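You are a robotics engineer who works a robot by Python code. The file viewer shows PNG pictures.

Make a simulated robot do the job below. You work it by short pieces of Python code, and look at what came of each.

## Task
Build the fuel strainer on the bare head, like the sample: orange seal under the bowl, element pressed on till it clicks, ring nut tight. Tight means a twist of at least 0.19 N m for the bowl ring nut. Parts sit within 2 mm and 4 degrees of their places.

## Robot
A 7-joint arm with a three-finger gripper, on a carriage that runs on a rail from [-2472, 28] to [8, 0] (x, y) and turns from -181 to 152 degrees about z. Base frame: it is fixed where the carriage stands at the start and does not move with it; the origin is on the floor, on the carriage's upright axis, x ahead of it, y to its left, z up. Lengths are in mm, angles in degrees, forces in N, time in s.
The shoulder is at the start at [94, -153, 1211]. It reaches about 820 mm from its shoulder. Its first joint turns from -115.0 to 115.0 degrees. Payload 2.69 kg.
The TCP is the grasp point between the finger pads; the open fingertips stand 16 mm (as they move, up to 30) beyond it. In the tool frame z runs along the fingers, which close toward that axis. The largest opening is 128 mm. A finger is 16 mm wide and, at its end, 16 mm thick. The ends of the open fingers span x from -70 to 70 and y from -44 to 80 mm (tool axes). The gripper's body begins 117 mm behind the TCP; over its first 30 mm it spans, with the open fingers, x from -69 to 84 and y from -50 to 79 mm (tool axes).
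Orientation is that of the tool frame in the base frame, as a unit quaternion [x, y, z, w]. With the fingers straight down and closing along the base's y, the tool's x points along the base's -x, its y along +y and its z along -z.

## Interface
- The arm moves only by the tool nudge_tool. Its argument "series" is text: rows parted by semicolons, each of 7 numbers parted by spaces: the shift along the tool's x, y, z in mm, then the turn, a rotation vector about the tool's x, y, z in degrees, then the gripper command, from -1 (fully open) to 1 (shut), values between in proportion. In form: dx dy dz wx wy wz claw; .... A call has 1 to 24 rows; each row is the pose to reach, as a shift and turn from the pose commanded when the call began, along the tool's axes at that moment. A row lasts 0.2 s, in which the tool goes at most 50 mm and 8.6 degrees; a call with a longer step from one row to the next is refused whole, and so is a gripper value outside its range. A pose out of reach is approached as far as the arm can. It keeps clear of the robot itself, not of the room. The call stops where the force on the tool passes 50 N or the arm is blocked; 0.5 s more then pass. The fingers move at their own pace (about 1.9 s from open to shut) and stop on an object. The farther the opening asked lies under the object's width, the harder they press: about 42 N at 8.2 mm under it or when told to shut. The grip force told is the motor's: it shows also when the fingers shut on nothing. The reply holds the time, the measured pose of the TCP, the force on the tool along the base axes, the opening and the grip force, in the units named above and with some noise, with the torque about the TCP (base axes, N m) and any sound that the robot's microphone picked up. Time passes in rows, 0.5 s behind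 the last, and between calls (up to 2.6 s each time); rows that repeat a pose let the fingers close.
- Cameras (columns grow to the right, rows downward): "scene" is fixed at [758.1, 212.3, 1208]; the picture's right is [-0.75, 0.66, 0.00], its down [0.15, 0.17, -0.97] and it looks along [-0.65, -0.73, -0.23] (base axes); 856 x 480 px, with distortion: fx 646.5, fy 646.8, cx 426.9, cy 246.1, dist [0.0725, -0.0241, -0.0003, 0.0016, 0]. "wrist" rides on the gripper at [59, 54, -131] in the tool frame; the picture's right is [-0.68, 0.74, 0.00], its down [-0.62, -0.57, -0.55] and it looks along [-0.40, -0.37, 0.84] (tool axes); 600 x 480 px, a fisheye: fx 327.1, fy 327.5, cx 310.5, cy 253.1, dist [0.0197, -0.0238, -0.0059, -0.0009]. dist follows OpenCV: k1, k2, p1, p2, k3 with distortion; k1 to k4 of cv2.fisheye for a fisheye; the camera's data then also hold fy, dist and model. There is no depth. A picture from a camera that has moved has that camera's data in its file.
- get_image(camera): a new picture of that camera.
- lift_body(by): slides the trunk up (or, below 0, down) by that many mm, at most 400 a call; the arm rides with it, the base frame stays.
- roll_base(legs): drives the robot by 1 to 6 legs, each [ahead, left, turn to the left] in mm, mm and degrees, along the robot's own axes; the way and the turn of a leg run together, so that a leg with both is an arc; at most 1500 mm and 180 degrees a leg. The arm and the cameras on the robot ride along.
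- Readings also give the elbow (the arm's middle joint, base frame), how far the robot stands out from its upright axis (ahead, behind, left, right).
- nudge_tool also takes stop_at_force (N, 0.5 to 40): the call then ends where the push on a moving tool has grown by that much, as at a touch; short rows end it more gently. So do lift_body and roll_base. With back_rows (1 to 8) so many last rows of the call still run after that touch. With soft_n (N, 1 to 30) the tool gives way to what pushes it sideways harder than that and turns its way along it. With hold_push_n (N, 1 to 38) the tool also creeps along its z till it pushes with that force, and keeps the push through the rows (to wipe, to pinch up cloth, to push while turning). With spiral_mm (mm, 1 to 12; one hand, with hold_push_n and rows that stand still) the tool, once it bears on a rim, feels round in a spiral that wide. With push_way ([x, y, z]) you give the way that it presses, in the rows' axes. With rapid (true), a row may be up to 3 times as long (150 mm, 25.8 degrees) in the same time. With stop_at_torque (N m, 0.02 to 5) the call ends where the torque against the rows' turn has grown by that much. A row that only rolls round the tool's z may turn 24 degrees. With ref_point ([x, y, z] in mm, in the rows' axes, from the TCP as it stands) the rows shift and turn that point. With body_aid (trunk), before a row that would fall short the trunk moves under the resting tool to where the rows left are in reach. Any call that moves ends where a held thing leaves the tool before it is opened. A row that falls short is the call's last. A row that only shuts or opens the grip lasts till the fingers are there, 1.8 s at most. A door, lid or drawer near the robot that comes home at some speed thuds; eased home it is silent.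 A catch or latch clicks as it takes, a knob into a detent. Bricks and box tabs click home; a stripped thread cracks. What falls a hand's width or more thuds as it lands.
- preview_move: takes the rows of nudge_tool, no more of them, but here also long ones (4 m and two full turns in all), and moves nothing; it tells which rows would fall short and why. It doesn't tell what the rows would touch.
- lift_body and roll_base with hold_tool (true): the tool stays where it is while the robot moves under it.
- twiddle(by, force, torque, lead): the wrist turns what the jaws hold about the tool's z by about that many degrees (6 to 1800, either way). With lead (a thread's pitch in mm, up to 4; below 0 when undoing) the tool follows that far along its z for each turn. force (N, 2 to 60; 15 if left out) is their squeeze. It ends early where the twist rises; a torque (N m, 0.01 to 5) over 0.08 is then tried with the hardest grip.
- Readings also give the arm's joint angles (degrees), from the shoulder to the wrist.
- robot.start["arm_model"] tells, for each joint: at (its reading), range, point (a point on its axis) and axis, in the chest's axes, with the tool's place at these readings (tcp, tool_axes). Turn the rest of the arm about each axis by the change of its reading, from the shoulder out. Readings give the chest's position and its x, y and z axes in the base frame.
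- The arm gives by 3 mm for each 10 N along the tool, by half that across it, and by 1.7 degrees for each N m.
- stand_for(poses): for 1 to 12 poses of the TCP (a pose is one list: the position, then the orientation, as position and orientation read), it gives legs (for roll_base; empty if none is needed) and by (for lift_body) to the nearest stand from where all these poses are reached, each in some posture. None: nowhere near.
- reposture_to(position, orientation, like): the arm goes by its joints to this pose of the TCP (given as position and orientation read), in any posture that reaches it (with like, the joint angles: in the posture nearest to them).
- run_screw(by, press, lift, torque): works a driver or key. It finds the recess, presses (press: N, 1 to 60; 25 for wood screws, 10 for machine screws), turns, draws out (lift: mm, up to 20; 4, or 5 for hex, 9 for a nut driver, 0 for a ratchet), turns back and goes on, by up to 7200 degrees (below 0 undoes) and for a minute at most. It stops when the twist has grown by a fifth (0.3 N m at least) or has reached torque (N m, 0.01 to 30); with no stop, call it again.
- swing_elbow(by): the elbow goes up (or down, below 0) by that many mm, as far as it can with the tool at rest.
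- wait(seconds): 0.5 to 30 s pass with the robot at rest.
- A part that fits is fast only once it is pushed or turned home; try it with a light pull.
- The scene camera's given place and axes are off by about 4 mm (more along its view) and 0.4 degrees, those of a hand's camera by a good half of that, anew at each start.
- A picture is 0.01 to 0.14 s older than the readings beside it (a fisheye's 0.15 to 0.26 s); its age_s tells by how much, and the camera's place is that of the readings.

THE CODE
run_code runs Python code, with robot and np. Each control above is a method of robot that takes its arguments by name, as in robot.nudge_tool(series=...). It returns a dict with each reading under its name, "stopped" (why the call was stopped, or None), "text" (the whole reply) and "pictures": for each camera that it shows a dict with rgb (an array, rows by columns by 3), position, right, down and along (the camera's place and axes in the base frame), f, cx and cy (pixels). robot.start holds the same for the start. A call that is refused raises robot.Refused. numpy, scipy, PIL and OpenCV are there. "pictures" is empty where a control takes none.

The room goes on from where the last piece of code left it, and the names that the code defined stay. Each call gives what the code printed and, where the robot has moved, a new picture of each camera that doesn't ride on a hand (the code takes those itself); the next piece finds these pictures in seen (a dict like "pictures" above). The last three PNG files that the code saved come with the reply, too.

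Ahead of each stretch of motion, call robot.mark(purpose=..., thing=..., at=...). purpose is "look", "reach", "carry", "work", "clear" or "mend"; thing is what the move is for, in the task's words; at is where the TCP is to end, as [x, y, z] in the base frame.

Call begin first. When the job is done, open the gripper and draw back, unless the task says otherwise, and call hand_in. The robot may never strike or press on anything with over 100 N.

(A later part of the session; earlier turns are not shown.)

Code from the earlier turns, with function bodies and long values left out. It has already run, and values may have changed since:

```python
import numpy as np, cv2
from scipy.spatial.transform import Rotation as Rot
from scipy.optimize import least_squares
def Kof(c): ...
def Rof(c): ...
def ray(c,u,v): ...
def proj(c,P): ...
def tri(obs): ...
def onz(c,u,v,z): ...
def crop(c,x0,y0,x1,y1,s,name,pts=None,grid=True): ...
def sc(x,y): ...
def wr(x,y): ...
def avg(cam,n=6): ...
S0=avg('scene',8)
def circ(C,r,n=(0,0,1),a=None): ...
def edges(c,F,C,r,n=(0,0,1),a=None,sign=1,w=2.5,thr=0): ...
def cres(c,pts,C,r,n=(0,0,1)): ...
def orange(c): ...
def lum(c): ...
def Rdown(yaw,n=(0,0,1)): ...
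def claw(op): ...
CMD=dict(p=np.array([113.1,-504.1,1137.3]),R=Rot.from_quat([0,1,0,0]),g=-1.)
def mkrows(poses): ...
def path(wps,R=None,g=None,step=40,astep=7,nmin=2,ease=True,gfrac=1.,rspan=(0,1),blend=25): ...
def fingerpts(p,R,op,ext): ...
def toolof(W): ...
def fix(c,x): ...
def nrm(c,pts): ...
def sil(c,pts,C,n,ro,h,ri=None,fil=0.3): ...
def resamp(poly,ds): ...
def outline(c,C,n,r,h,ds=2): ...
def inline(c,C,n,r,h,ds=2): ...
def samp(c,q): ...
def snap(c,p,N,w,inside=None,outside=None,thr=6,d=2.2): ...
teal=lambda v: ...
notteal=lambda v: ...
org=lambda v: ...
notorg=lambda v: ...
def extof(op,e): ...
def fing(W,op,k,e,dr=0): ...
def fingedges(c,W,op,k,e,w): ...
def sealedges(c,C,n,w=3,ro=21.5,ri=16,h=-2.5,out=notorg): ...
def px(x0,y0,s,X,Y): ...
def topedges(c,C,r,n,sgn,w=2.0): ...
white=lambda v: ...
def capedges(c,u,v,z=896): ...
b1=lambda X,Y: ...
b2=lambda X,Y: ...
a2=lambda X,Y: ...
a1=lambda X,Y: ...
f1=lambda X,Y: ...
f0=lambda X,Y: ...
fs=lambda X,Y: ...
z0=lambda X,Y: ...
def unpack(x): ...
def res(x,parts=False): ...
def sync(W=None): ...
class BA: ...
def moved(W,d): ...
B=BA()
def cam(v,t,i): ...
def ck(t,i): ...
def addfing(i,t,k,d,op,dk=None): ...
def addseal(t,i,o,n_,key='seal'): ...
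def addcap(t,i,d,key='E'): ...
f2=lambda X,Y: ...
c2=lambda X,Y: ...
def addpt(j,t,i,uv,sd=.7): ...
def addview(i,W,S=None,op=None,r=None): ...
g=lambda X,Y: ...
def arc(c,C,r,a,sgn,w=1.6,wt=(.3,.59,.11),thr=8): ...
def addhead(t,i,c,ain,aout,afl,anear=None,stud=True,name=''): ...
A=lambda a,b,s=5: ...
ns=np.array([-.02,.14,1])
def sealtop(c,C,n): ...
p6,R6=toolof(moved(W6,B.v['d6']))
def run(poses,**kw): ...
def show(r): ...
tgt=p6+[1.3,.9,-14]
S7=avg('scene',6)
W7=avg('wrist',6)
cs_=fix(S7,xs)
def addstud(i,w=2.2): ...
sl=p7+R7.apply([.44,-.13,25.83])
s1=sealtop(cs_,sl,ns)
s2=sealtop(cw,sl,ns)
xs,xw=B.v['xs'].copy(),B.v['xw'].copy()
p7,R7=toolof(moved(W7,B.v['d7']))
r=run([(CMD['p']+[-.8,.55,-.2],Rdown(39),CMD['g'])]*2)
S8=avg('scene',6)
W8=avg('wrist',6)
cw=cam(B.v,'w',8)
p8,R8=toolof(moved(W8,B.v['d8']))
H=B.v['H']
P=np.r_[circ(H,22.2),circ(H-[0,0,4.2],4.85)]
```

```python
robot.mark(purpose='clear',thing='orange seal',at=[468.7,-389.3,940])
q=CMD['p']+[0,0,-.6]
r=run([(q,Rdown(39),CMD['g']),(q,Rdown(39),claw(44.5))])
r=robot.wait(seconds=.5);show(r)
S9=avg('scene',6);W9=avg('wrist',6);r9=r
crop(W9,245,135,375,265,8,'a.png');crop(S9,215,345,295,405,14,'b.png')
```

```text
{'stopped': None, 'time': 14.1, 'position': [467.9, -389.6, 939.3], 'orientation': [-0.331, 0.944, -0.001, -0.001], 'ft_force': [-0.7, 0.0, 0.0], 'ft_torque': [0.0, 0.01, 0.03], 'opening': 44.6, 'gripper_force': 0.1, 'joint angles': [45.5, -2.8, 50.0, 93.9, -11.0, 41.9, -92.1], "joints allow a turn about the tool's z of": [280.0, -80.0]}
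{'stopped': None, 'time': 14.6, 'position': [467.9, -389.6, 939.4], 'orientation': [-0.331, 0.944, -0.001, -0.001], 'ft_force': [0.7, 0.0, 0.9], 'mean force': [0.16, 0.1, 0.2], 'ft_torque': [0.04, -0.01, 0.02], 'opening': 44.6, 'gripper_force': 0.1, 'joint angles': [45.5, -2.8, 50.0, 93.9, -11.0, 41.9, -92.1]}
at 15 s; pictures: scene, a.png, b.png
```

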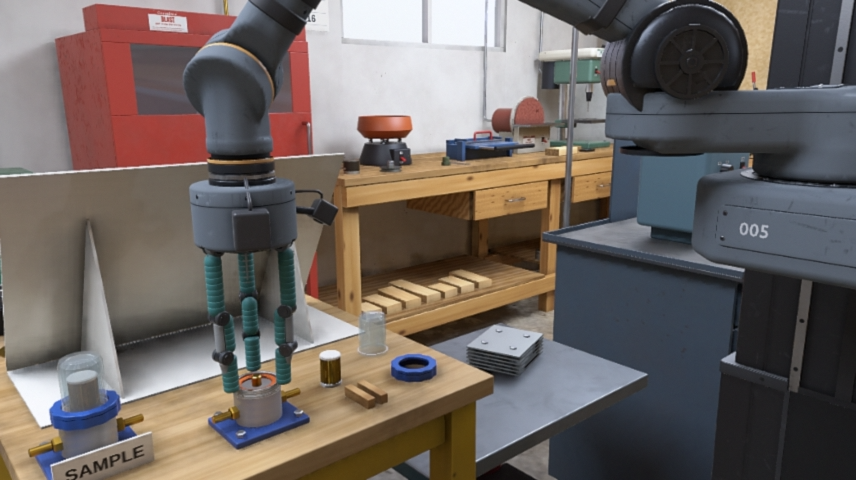

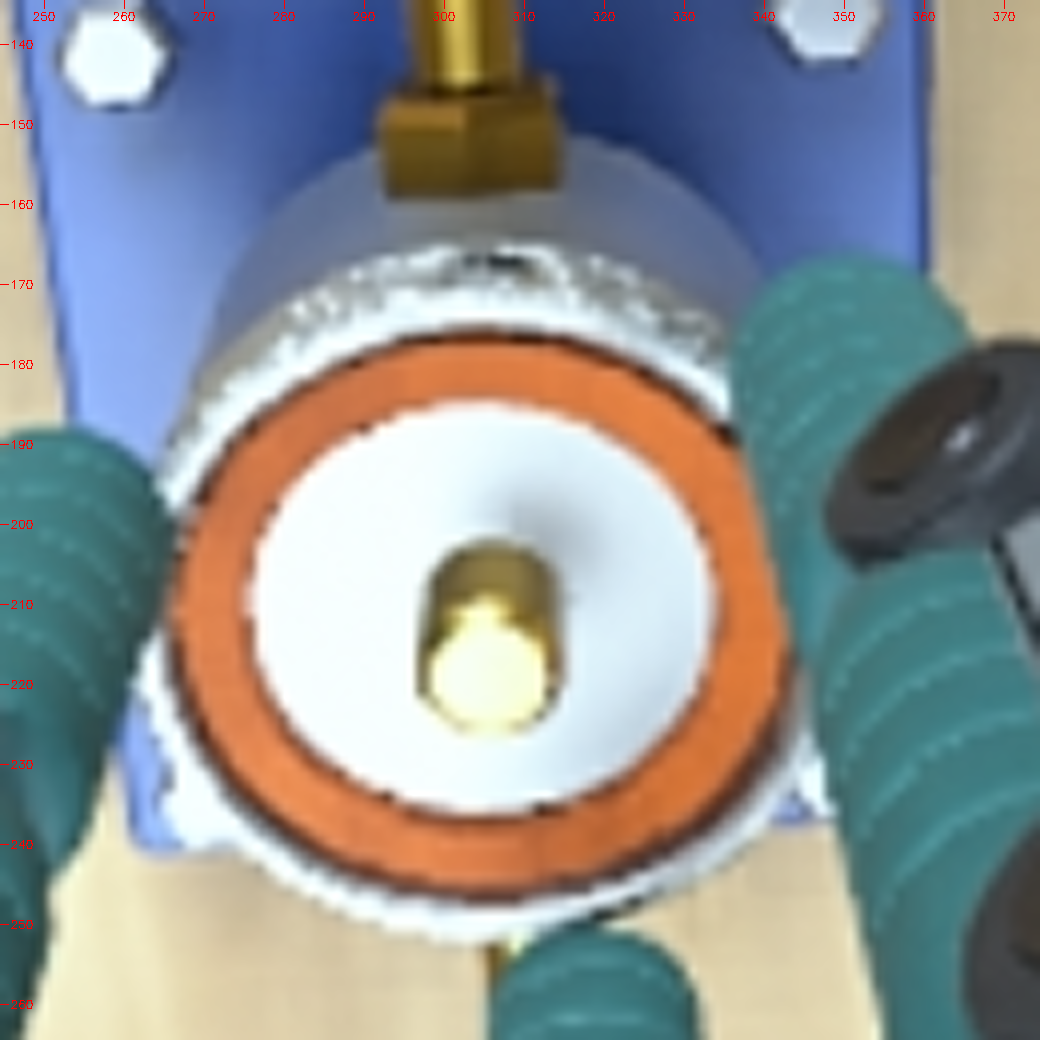

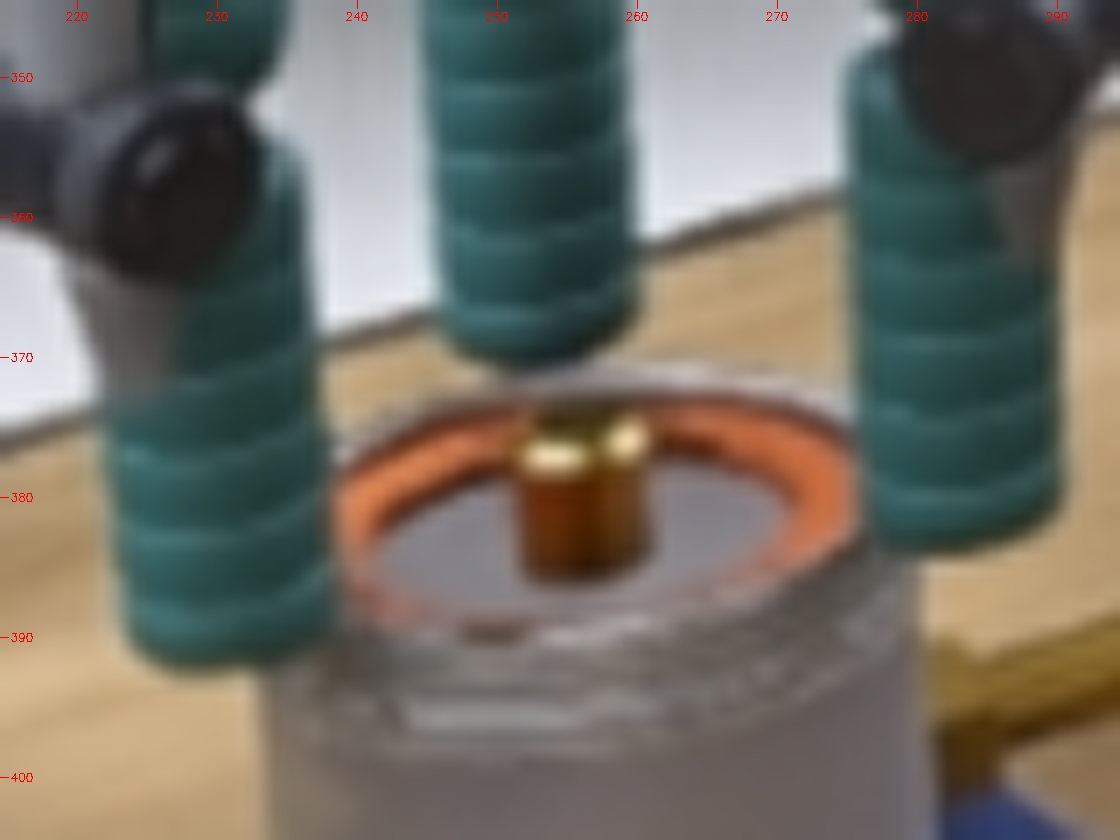

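```python
for k in [k for k in B.f if k.startswith('fs8') or k=='studw8']: del B.f[k]
addview(9,W9,S9,44.6,r9);B.solve(['d9']);addstud(9,3.5);B.solve(['d9']);addstud(9);addpt(11,'w',9,px(245,135,8,114,58));B.solve(['d9'])
cw=cam(B.v,'w',9);sl=B.v['H']-[0,0,1.7];s2=sealtop(cw,sl,[0,0,1]);s1=sealtop(fix(S9,xs),sl,[0,0,1]);s1=[a[a[:,1]<382] for a in s1]
B.par('sealD',sl);B.par('nsealD',[0,0]);addseal('s',9,*s1,key='sealD');addseal('w',9,*s2,key='sealD');B.solve();B.rep('H','Hr','sealD','nsealD','E');xs,xw=B.v['xs'].copy(),B.v['xw'].copy()
print('sample element top',tri([(fix(S0,xs),*px(10,340,7,501,255)),(cam(B.v,'w',6),*px(0,0,2,502,796))]))
p9,R9=toolof(moved(W9,B.v['d9']));print(p9)
if np.linalg.norm(B.v['nsealD'])<.04:
    CMD['p']=p9.copy();E=B.v['E'].copy()
    robot.mark(purpose='reach',thing='element',at=[round(E[0],1),round(E[1],1),903])
    r=run(path([CMD['p']+[0,0,22],[E[0],E[1],958],[E[0],E[1],903]],Rdown(39),claw(41),step=24,blend=18))
    r=robot.wait(seconds=.5);show(r)
    S10=avg('scene',6);W10=avg('wrist',6);r10=r
    crop(W10,0,0,600,480,2,'a.png');crop(S10,280,300,400,420,8,'b.png')
```

```text
H [ 468.375 -389.698  909.783] +- [0.307 0.314 0.469]
Hr [22.227 25.157  4.218  4.838  4.827 10.   ] +- [0.091 0.19  0.162 0.239 0.053 1.   ]
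sealD [ 468.728 -390.267  907.66 ] +- [0.333 0.329 0.519]
nsealD [0.009 0.026] +- [0.009 0.013]
E [ 356.327 -421.033  898.986] +- [0.33  0.436 0.55 ]
sample element top (array([ 618.3, -446.1,  942.8]), [0.3, 0.3])
[ 468.718 -389.145  940.614]
{'stopped': None, 'time': 16.9, 'position': [355.0, -421.9, 902.3], 'orientation': [-0.331, 0.944, 0.001, 0.0], 'ft_force': [-0.5, 0.7, 0.3], 'ft_torque': [0.01, -0.01, -0.02], 'opening': 41.9, 'gripper_force': 0.0, 'joint angles': [54.2, 1.1, 50.1, 109.0, -6.3, 24.4, -100.0], "joints allow a turn about the tool's z of": [290.0, -80.0]}
{'stopped': None, 'time': 17.4, 'position': [355.0, -421.8, 902.5], 'orientation': [-0.331, 0.944, 0.0, 0.0], 'ft_force': [0.7, 0.7, -1.0], 'mean force': [-0.16, 0.02, -0.13], 'ft_torque': [0.02, -0.02, -0.04], 'opening': 41.9, 'gripper_force': 0.1, 'joint angles': [54.2, 1.1, 50.1, 109.1, -6.3, 24.3, -100.0]}
at 17 s; pictures: scene, a.png, b.png
```

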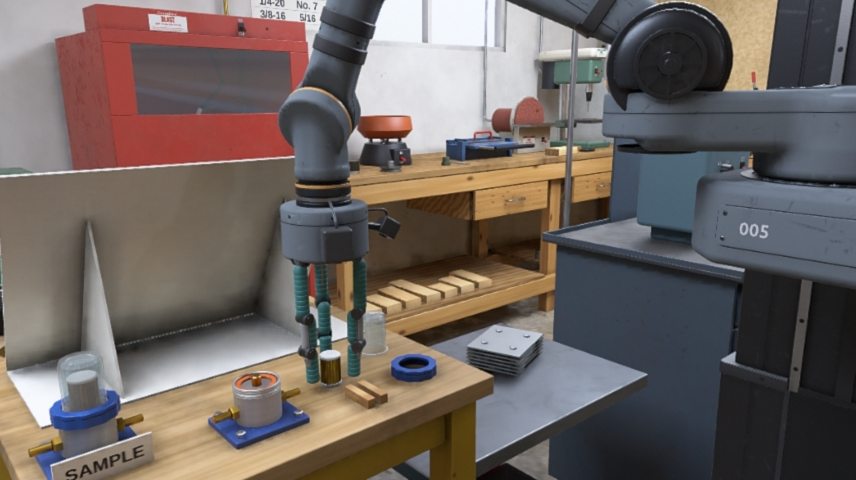

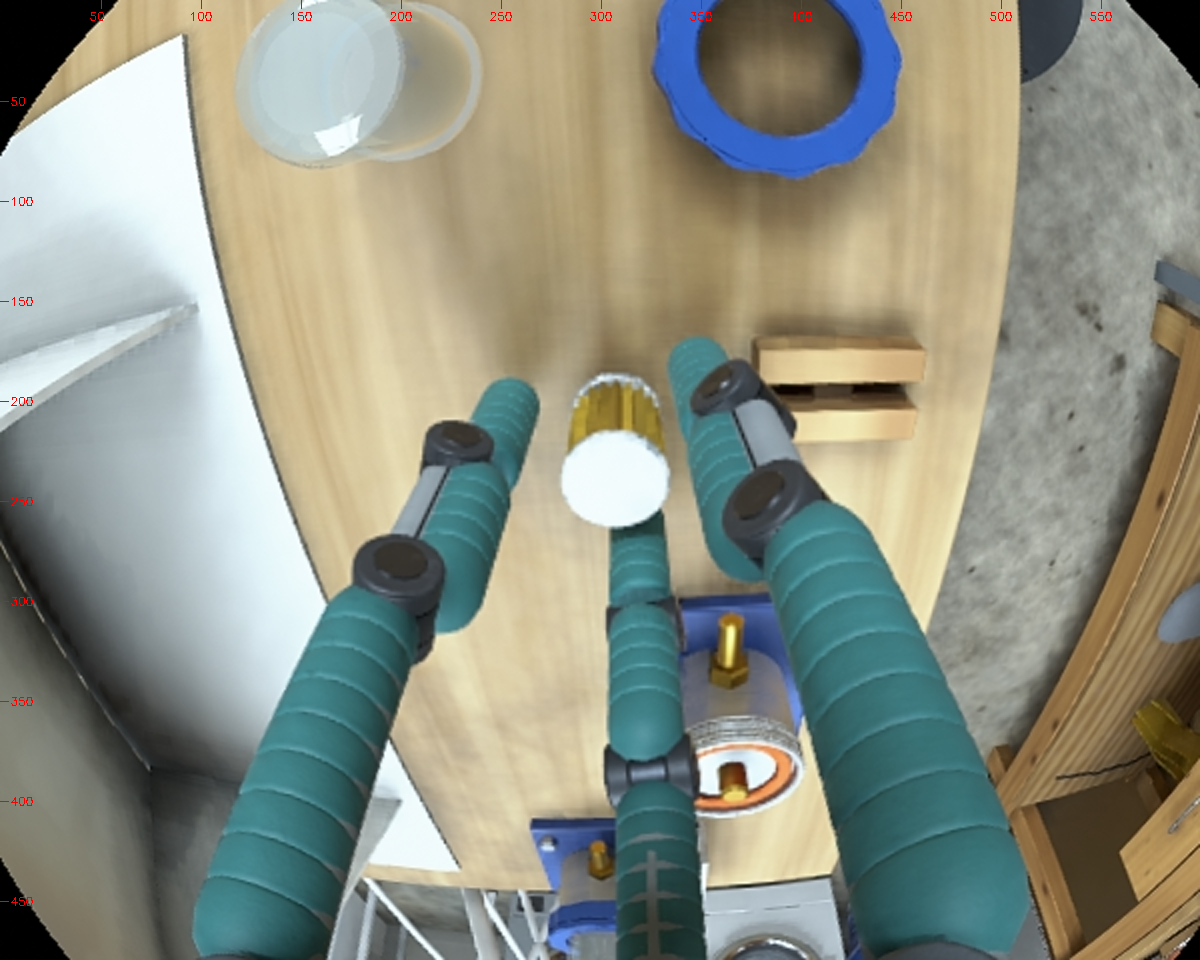

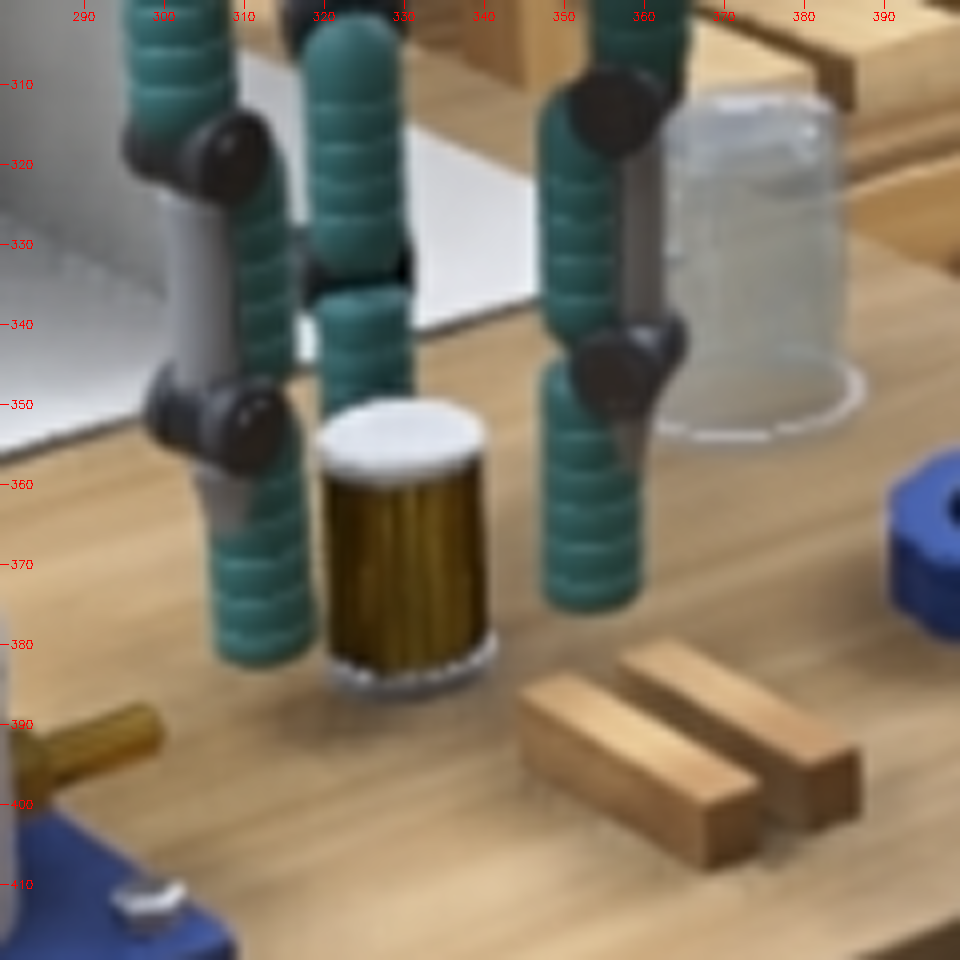

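```python
addview(10,W10,S10,41.9,r10);B.solve(['d10']);cw=cam(B.v,'w',10)
addcap('w',10,capedges(cw,307.3,238.6,899))
for j,uv in {0:g(925,349),1:g(923,381),2:g(916,407),3:g(912,438),6:g(183,35),8:g(198,306),7:g(461,871)}.items(): addpt(j,'w',10,uv,1)
B.solve();B.rep('xs','xw','H','E','Er','d10');B.rms('10');xs,xw=B.v['xs'].copy(),B.v['xw'].copy()
p10,R10=toolof(moved(W10,B.v['d10']));print(p10,B.v['E']-p10,(R10*Rdown(39).inv()).as_rotvec(degrees=True))
```

```text
xs [ 1.83  -1.131 -1.377 -0.004 -0.083  0.117] +- [1.165 1.347 1.344 0.094 0.079 0.089]
xw [1.603 0.087 1.983 0.    0.216 0.099] +- [0.289 0.354 0.409 0.086 0.093 0.047]
H [ 468.403 -389.692  909.717] +- [0.292 0.294 0.454]
E [ 356.307 -420.996  898.839] +- [0.297 0.34  0.491]
Er [13.247 13.024] +- [0.363 0.047]
d10 [-0.075 -0.528  0.745 -0.038  0.014 -0.089] +- [0.309 0.34  0.328 0.1   0.099 0.09 ]
{'p10s0': 0.21, 'p10w1': 0.92, 'p10w2': 0.86, 'fs10_0': 0.21, 'fs10_1': 0.23, 'Ecapw10': 0.41, 'p0w10': 0.11, 'p1w10': 0.37, 'p2w10': 0.4, 'p3w10': 0.42, 'p6w10': 0.64, 'p8w10': 0.3, 'p7w10': 0.46}
[ 355.13  -421.137  903.194] [ 1.176  0.141 -4.355] [ 0.059  0.044 -0.323]
at 17 s; pictures: none, as the robot has not moved
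```

```python
CMD['p']=p10.copy();q=p10+[1.1,.1,0]
robot.mark(purpose='reach',thing='element',at=q.round(1).tolist())
r=run([(q,Rdown(39),claw(33)),(q,Rdown(39),claw(19.5))])
if 22<r['opening']<28 and r['gripper_force']>12:
    H=B.v['H'].copy()
    robot.mark(purpose='carry',thing='element',at=[468.4,-389.7,963])
    r=run(path([q+[0,0,72],[H[0],H[1],976],[H[0],H[1],963.5]],step=24,blend=30))
    r=robot.wait(seconds=.5);show(r)
S11=avg('scene',6);W11=avg('wrist',6);r11=r
crop(W11,230,125,390,285,7,'a.png');crop(S11,205,310,305,410,10,'b.png')
```

```text
{'stopped': None, 'time': 18.8, 'position': [357.0, -420.8, 902.8], 'orientation': [-0.331, 0.944, 0.0, 0.0], 'ft_force': [1.0, -0.3, -0.1], 'ft_torque': [0.01, 0.0, -0.02], 'opening': 24.7, 'gripper_force': 19.8, 'joint angles': [54.0, 1.0, 50.1, 108.9, -6.4, 24.4, -99.7], "joints allow a turn about the tool's z of": [290.0, -80.0]}
{'stopped': None, 'time': 21.1, 'position': [469.4, -390.4, 962.4], 'orientation': [-0.332, 0.943, 0.0, 0.003], 'ft_force': [-0.3, 0.2, -0.6], 'ft_torque': [-0.03, 0.0, 0.01], 'opening': 24.7, 'gripper_force': 20.1, 'joint angles': [45.6, -2.6, 46.9, 94.0, -11.4, 45.4, -93.9], "joints allow a turn about the tool's z of": [280.0, -80.0]}
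{'stopped': None, 'time': 21.6, 'position': [469.3, -390.3, 962.5], 'orientation': [-0.331, 0.943, 0.001, 0.002], 'ft_force': [-0.4, 0.4, -0.4], 'mean force': [-0.06, 0.01, -0.14], 'ft_torque': [-0.02, 0.0, 0.0], 'opening': 24.7, 'gripper_force': 20.1, 'joint angles': [45.6, -2.6, 46.9, 94.0, -11.5, 45.4, -93.9]}
at 22 s; pictures: scene, a.png, b.png
```

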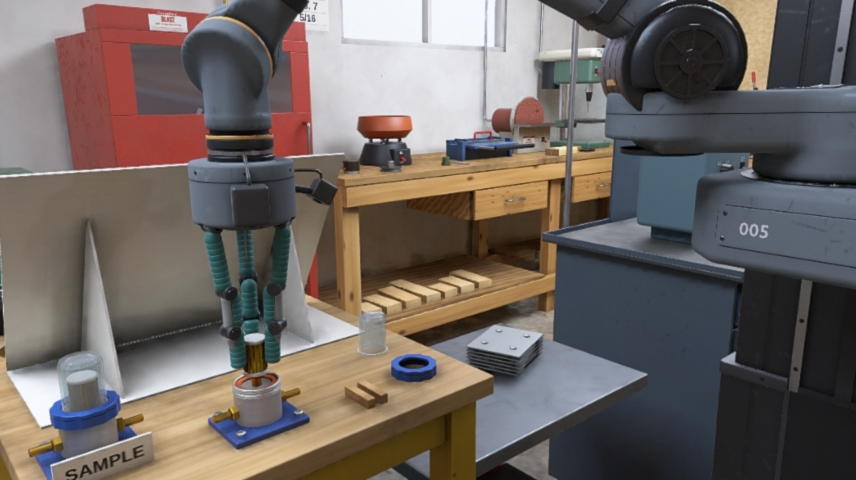

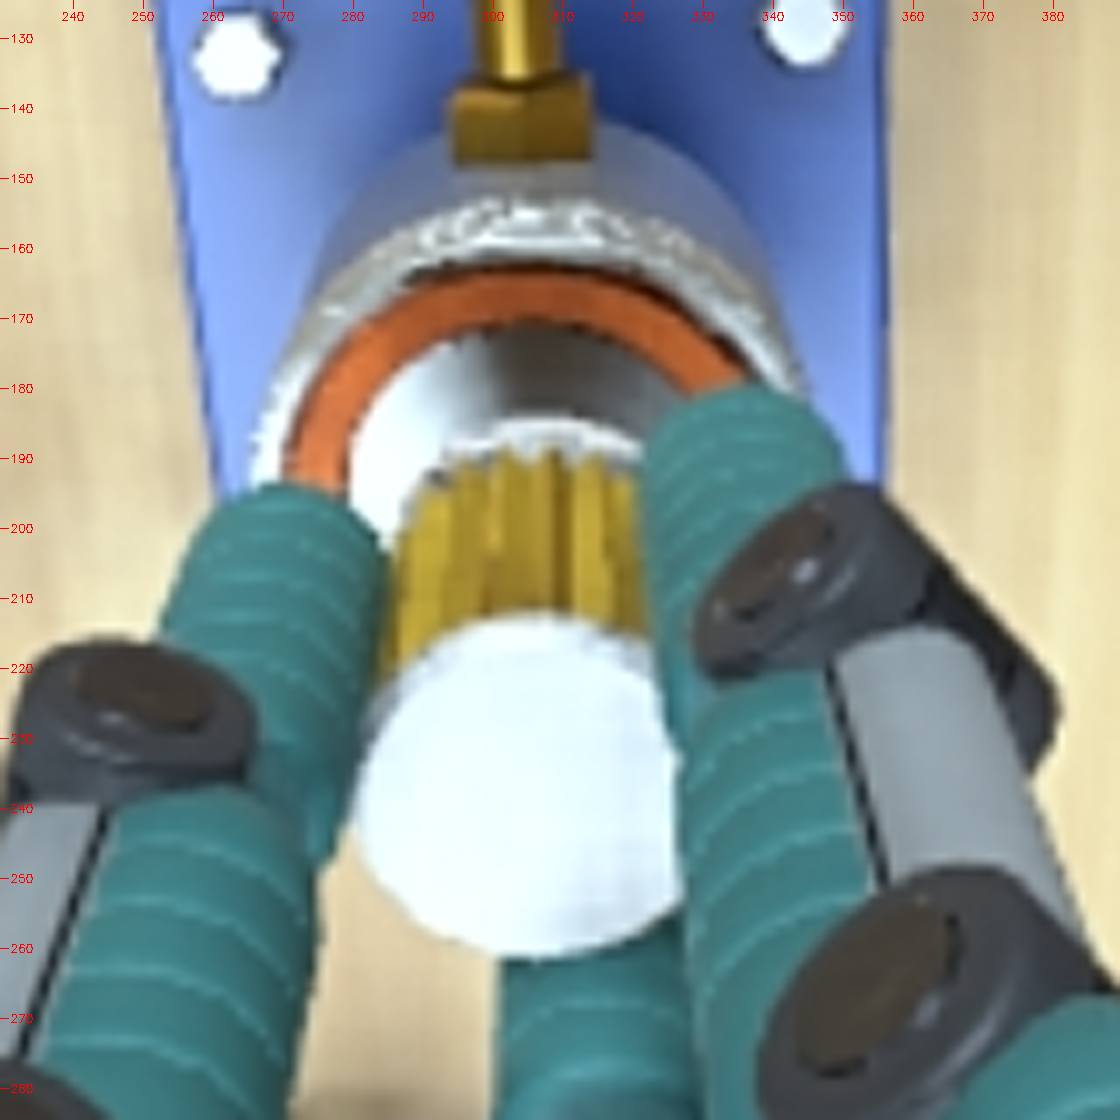

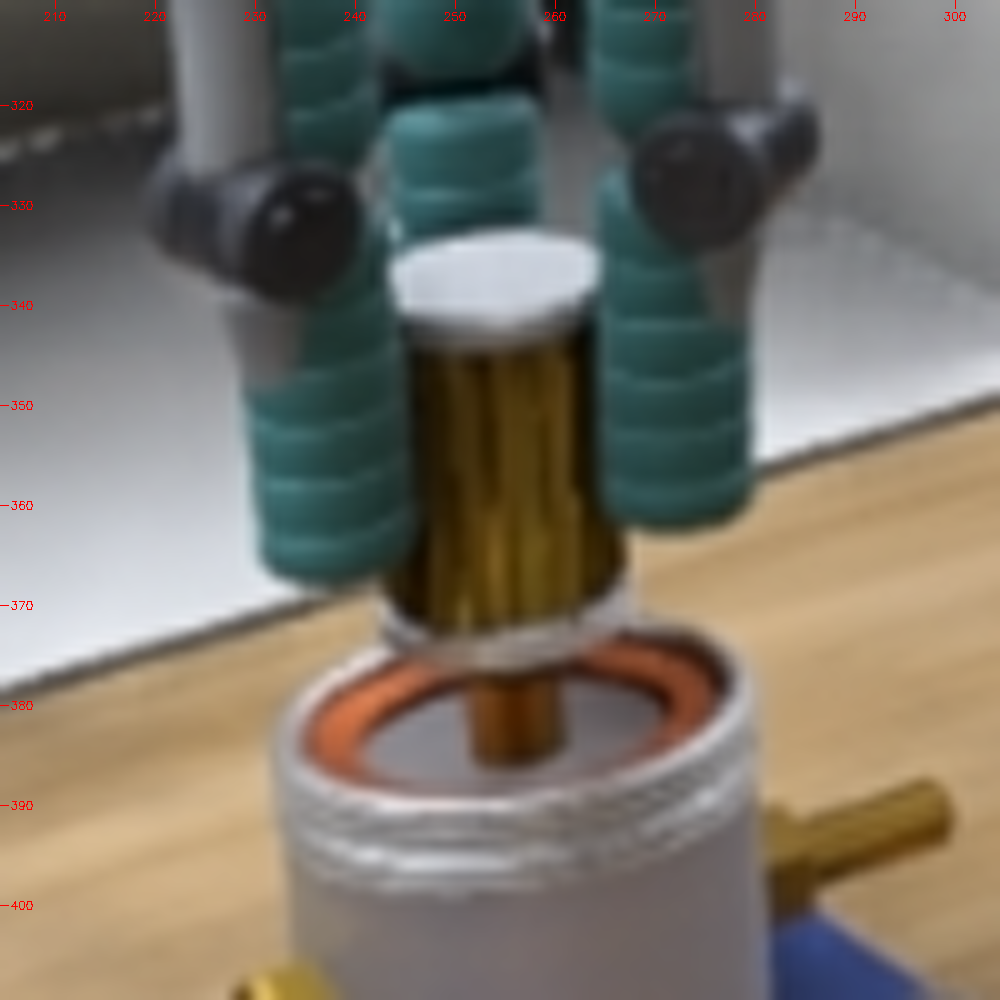

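```python
def onhead(i,arcs=(130,250)):
    c=cam(B.v,'w',i);C=B.v['sealD'];n=np.r_[B.v['nsealD'],1];o,n_=sealtop(c,C,n)
    def keep(p):
        P=np.array([onz(c,*u,C[2]) for u in p])-C;a=np.degrees(np.arctan2(P[:,1],P[:,0]));return p[(a-arcs[0])%360<arcs[1]-arcs[0]]
    o,n_=keep(o),keep(n_);addseal('w',i,o,n_,key='sealD');return np.r_[o,n_]
addview(11,W11,S11,24.7,r11);addpt(11,'w',11,px(230,125,7,237,58));addpt(9,'w',11,px(230,125,7,803,29));B.solve(['d11']);e=onhead(11,(160,255));B.solve(['d11'])
cw=cam(B.v,'w',11);cs_=fix(S11,xs);p11,R11=toolof(moved(W11,B.v['d11']));Et=p11-[0,0,4.35]
nt_=lambda v:~teal(v)
e1=snap(cw,*outline(cw,Et,(0,0,1),13,-2,1.5),2,lambda v:v.min(-1)>170,None,d=1.8);e1=e1[e1[:,0]<322]
e2=snap(cs_,*outline(cs_,Et,(0,0,1),13,-2,1.5),2,lambda v:v.min(-1)>140,None,d=1.5)
B.par('EB',Et);addcap('w',11,e1,'EB');addcap('s',11,e2,'EB');B.solve();xs,xw=B.v['xs'].copy(),B.v['xw'].copy()
B.rep('H','EB','d11');B.rms('11');p11,R11=toolof(moved(W11,B.v['d11']));print(p11,(R11*Rdown(39).inv()).as_rotvec(degrees=True))
cw=cam(B.v,'w',11);cs_=fix(S11,xs);Et=B.v['EB'];P=np.r_[circ(Et,13),circ(Et-[0,0,38],13),circ(Et-[0,0,35.5],13),circ(B.v['H'],22.2)]
crop(cw,250,145,370,275,8,'a.png',proj(cw,P));crop(cs_,215,320,295,400,13,'b.png',proj(cs_,P))
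```

```text
H [ 468.411 -389.866  909.586] +- [0.278 0.275 0.438]
EB [ 468.738 -389.247  959.284] +- [0.352 0.329 0.499]
d11 [-0.508  0.197  0.982  0.018  0.    -0.031] +- [0.282 0.307 0.317 0.103 0.102 0.106]
{'p11w0': 0.31, 'p11w1': 1.92, 'p11w2': 0.21, 'p11w6': 0.27, 'p11w7': 0.39, 'p11w9': 0.28, 'fs11_0': 0.31, 'fs11_1': 0.36, 'p11w11': 0.24, 'p9w11': 0.61, 'sealDw11': 0.39, 'EBcapw11': 0.58, 'EBcaps11': 0.51}
[ 468.916 -389.414  963.082] [ 0.185 -0.152 -0.237]
at 22 s; pictures: a.png, b.png
```

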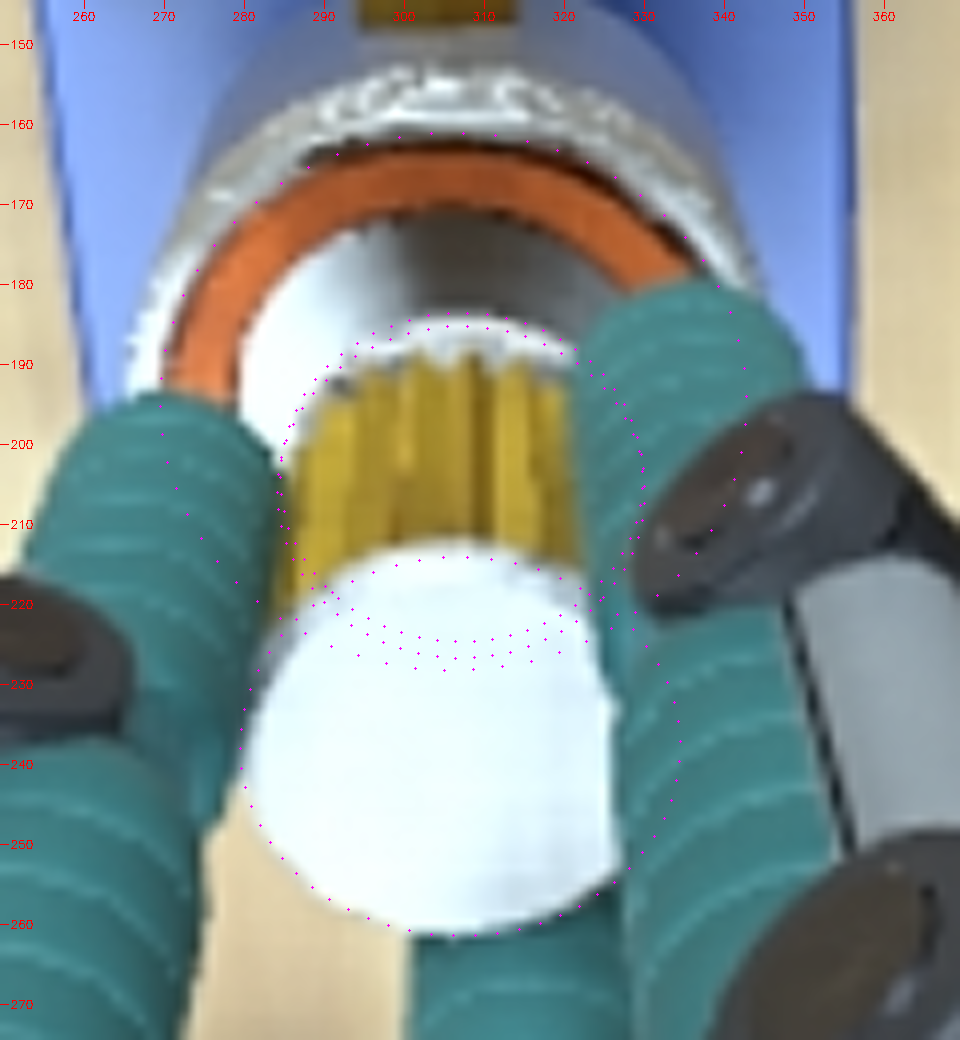

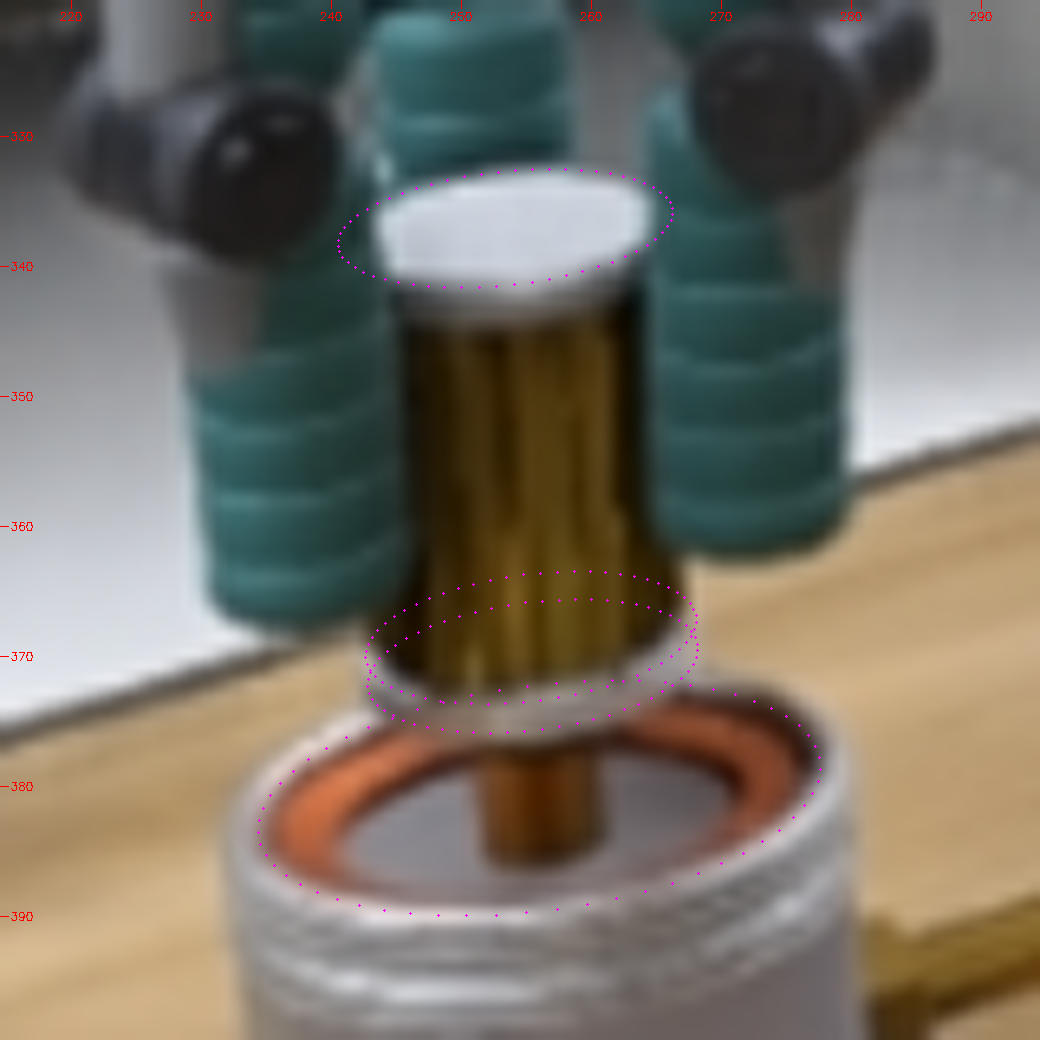

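```python
CMD['p']=p11.copy();q=p11+[-.45,-.55,0]
robot.mark(purpose='work',thing='element',at=[468.4,-389.9,947.3])
r=run([(q-[0,0,h],Rdown(39),claw(15.5)) for h in (1.5,3.5,5.5,7.5,9.5,11.5,13.5,15.5,17,18.5)],stop_at_force=6)
S12=avg('scene',4);crop(S12,215,320,295,400,13,'b.png')
```

```text
{'stopped': "stopped in row 10: the force on the tool changed by as much as was asked; the commanded pose now lies on the row's line, as far along as the tool got", 'time': 24.2, 'position': [468.9, -390.0, 947.5], 'orientation': [-0.331, 0.944, 0.001, 0.0], 'ft_force': [-0.4, 0.4, 1.0], 'ft_torque': [-0.03, 0.12, 0.01], 'opening': 24.7, 'gripper_force': 39.9, 'joint angles': [45.4, -2.4, 49.0, 93.9, -11.1, 43.1, -93.0], "joints allow a turn about the tool's z of": [280.0, -80.0], 'heard': 'snap'}
at 24 s; pictures: scene, b.png
```

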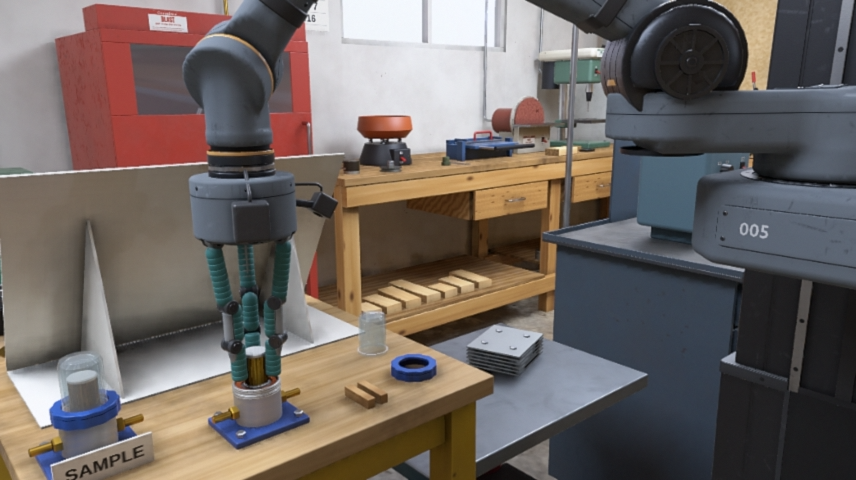

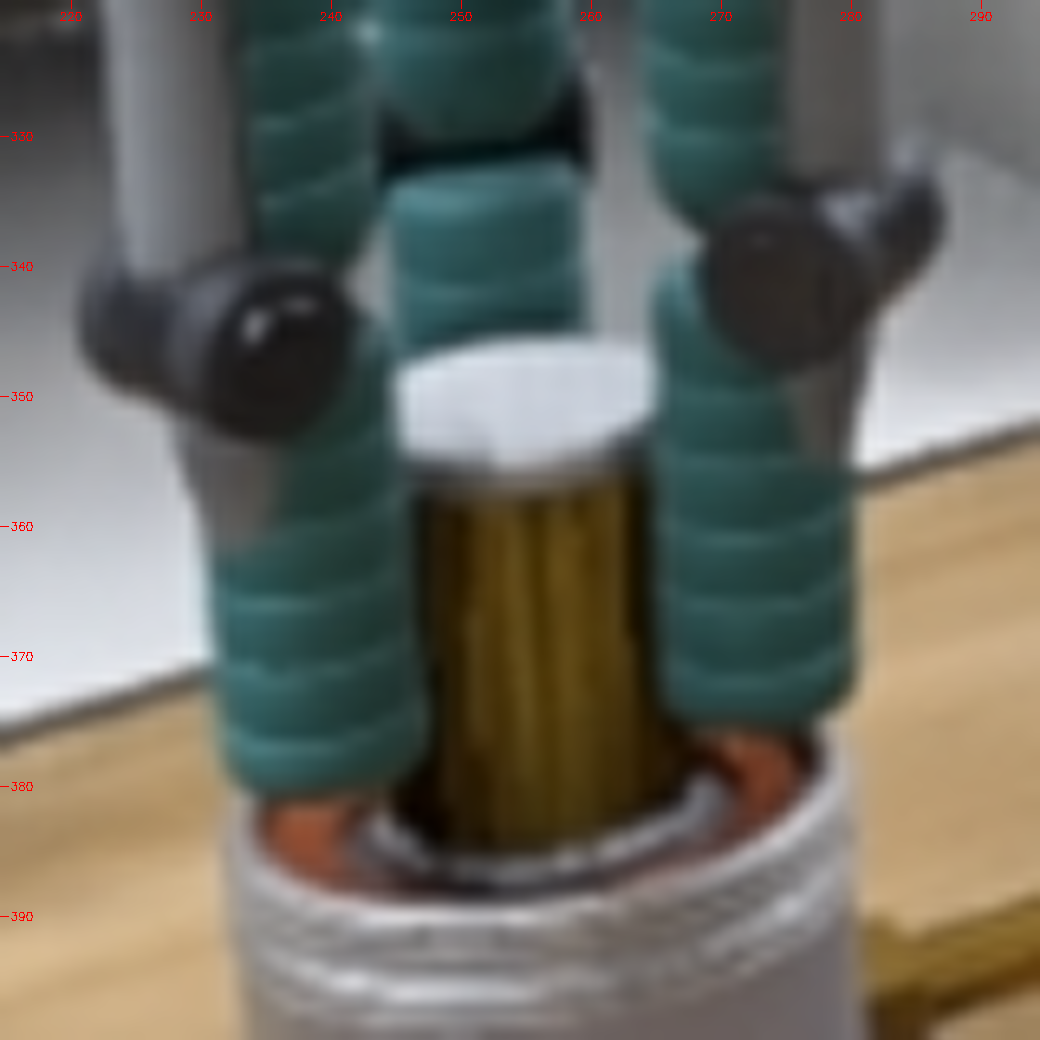

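```python
q=CMD['p'].copy()
r=run([(q-[0,0,h],Rdown(39),CMD['g']) for h in (1.5,3,3,3)])
r=run([(q+[0,0,h],Rdown(39),CMD['g']) for h in (-.5,1.5,1.5,1.5,1.5)])
S12=avg('scene',4);crop(S12,215,320,295,400,13,'b.png',proj(fix(S12,xs),circ([468.4,-389.9,943.5],13)))
```

```text
{'stopped': None, 'time': 25.1, 'position': [468.9, -390.0, 947.5], 'orientation': [-0.331, 0.944, 0.001, 0.0], 'ft_force': [-0.6, 1.7, 7.2], 'mean force': [-0.77, 1.44, 7.27], 'ft_torque': [0.0, 0.15, -0.03], 'opening': 24.7, 'gripper_force': 39.4, 'joint angles': [45.4, -2.4, 49.2, 93.5, -11.2, 43.4, -93.0], "joints allow a turn about the tool's z of": [280.0, -80.0]}
{'stopped': None, 'time': 26.2, 'position': [469.0, -390.0, 947.5], 'orientation': [-0.331, 0.944, 0.002, 0.0], 'ft_force': [-1.5, 2.5, -1.9], 'mean force': [-1.91, 1.84, -2.84], 'ft_torque': [-0.09, 0.12, 0.02], 'opening': 24.7, 'gripper_force': 40.3, 'joint angles': [45.4, -2.4, 49.1, 93.7, -11.2, 43.4, -93.0], "joints allow a turn about the tool's z of": [280.0, -80.0]}
at 26 s; pictures: scene, b.png
```

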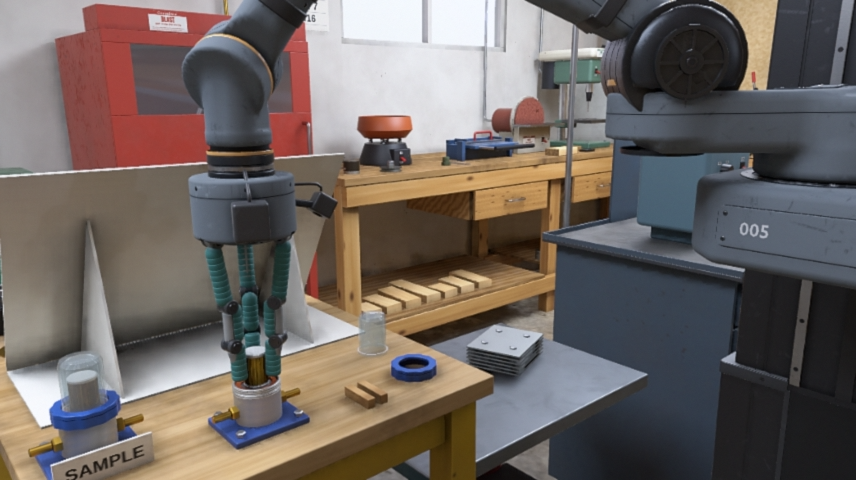

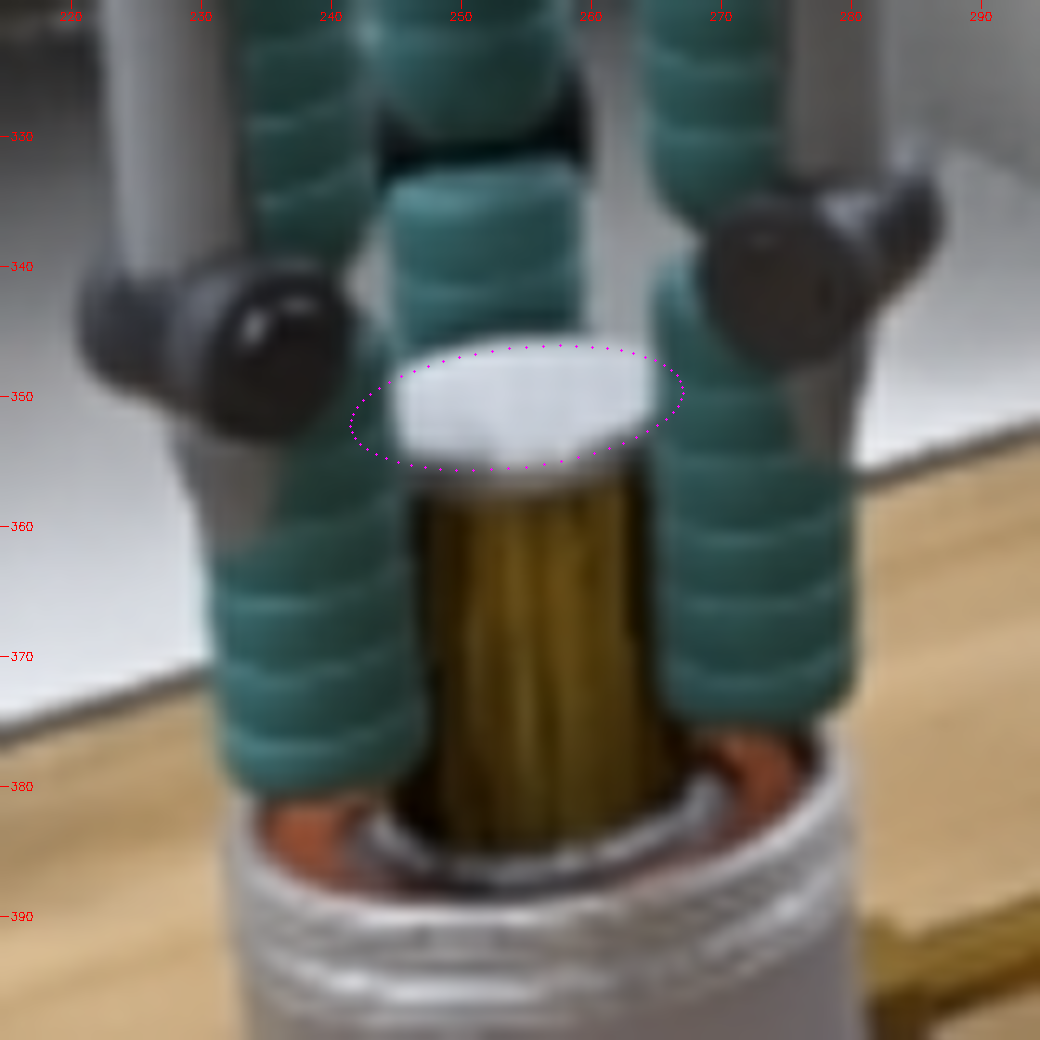

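```python
c0=cam(B.v,'w',0);c10=cam(B.v,'w',10);cs0=fix(S0,xs);c1=cam(B.v,'w',1)
print(tri([(cs0,*px(305,295,8,543,434)),(c0,*g(802,377))]))
fl=np.array([g(481,70),g(470,115),g(440,148),g(395,162),g(470,35),g(440,10)])
so=least_squares(lambda x:np.r_[cres(c10,fl,[x[0],x[1],862.5],x[2]),(proj(cs0,[x[0],x[1],863])[0]-px(305,295,8,543,434)),(proj(c0,[x[0],x[1],863])[0]-g(802,377))],[256,-468,21]);print(so.x,so.fun)
Bw=np.r_[so.x[:2],860.5]
ni=np.array([g(697,60),g(861,62),g(790,135),g(730,118),g(840,112),g(712,10),g(845,15)])
so=least_squares(lambda x:np.r_[cres(c10,ni,x[:3],x[3]),(proj(cs0,x[:3])[0]-px(305,295,8,869,543))],[262,-373,876,19.5]);print(so.x,so.fun);Nt=so.x[:3].copy()
P=np.r_[circ(Bw+[0,0,2.5],21),circ(Bw+[0,0,2.5],18.5),circ(Bw+[0,0,50],18.5),circ(Bw+[0,0,56],14),circ(Nt,so.x[3]),circ(Nt,29.5),circ(Nt-[0,0,Nt[2]-860.5],29.5)]
crop(c10,100,0,470,110,4,'a.png',proj(c10,P));crop(cs0,345,295,445,395,11,'b.png',proj(cs0,P));crop(c1,30,0,150,70,8,'c.png',proj(c1,P))
```

```text
(array([ 257.1, -467.7,  863.7]), [0.1, 0.1])
[ 257.143 -468.234   21.391] [ 0.047  0.229 -0.094 -0.115 -0.08   0.011 -0.333  0.352 -0.403 -0.05 ]
[ 260.089 -376.298  873.941   19.484] [-0.211 -0.085  0.196 -0.815  0.782  0.8   -0.804  0.041 -0.01 ]
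at 26 s; pictures: a.png, b.png, c.png
```

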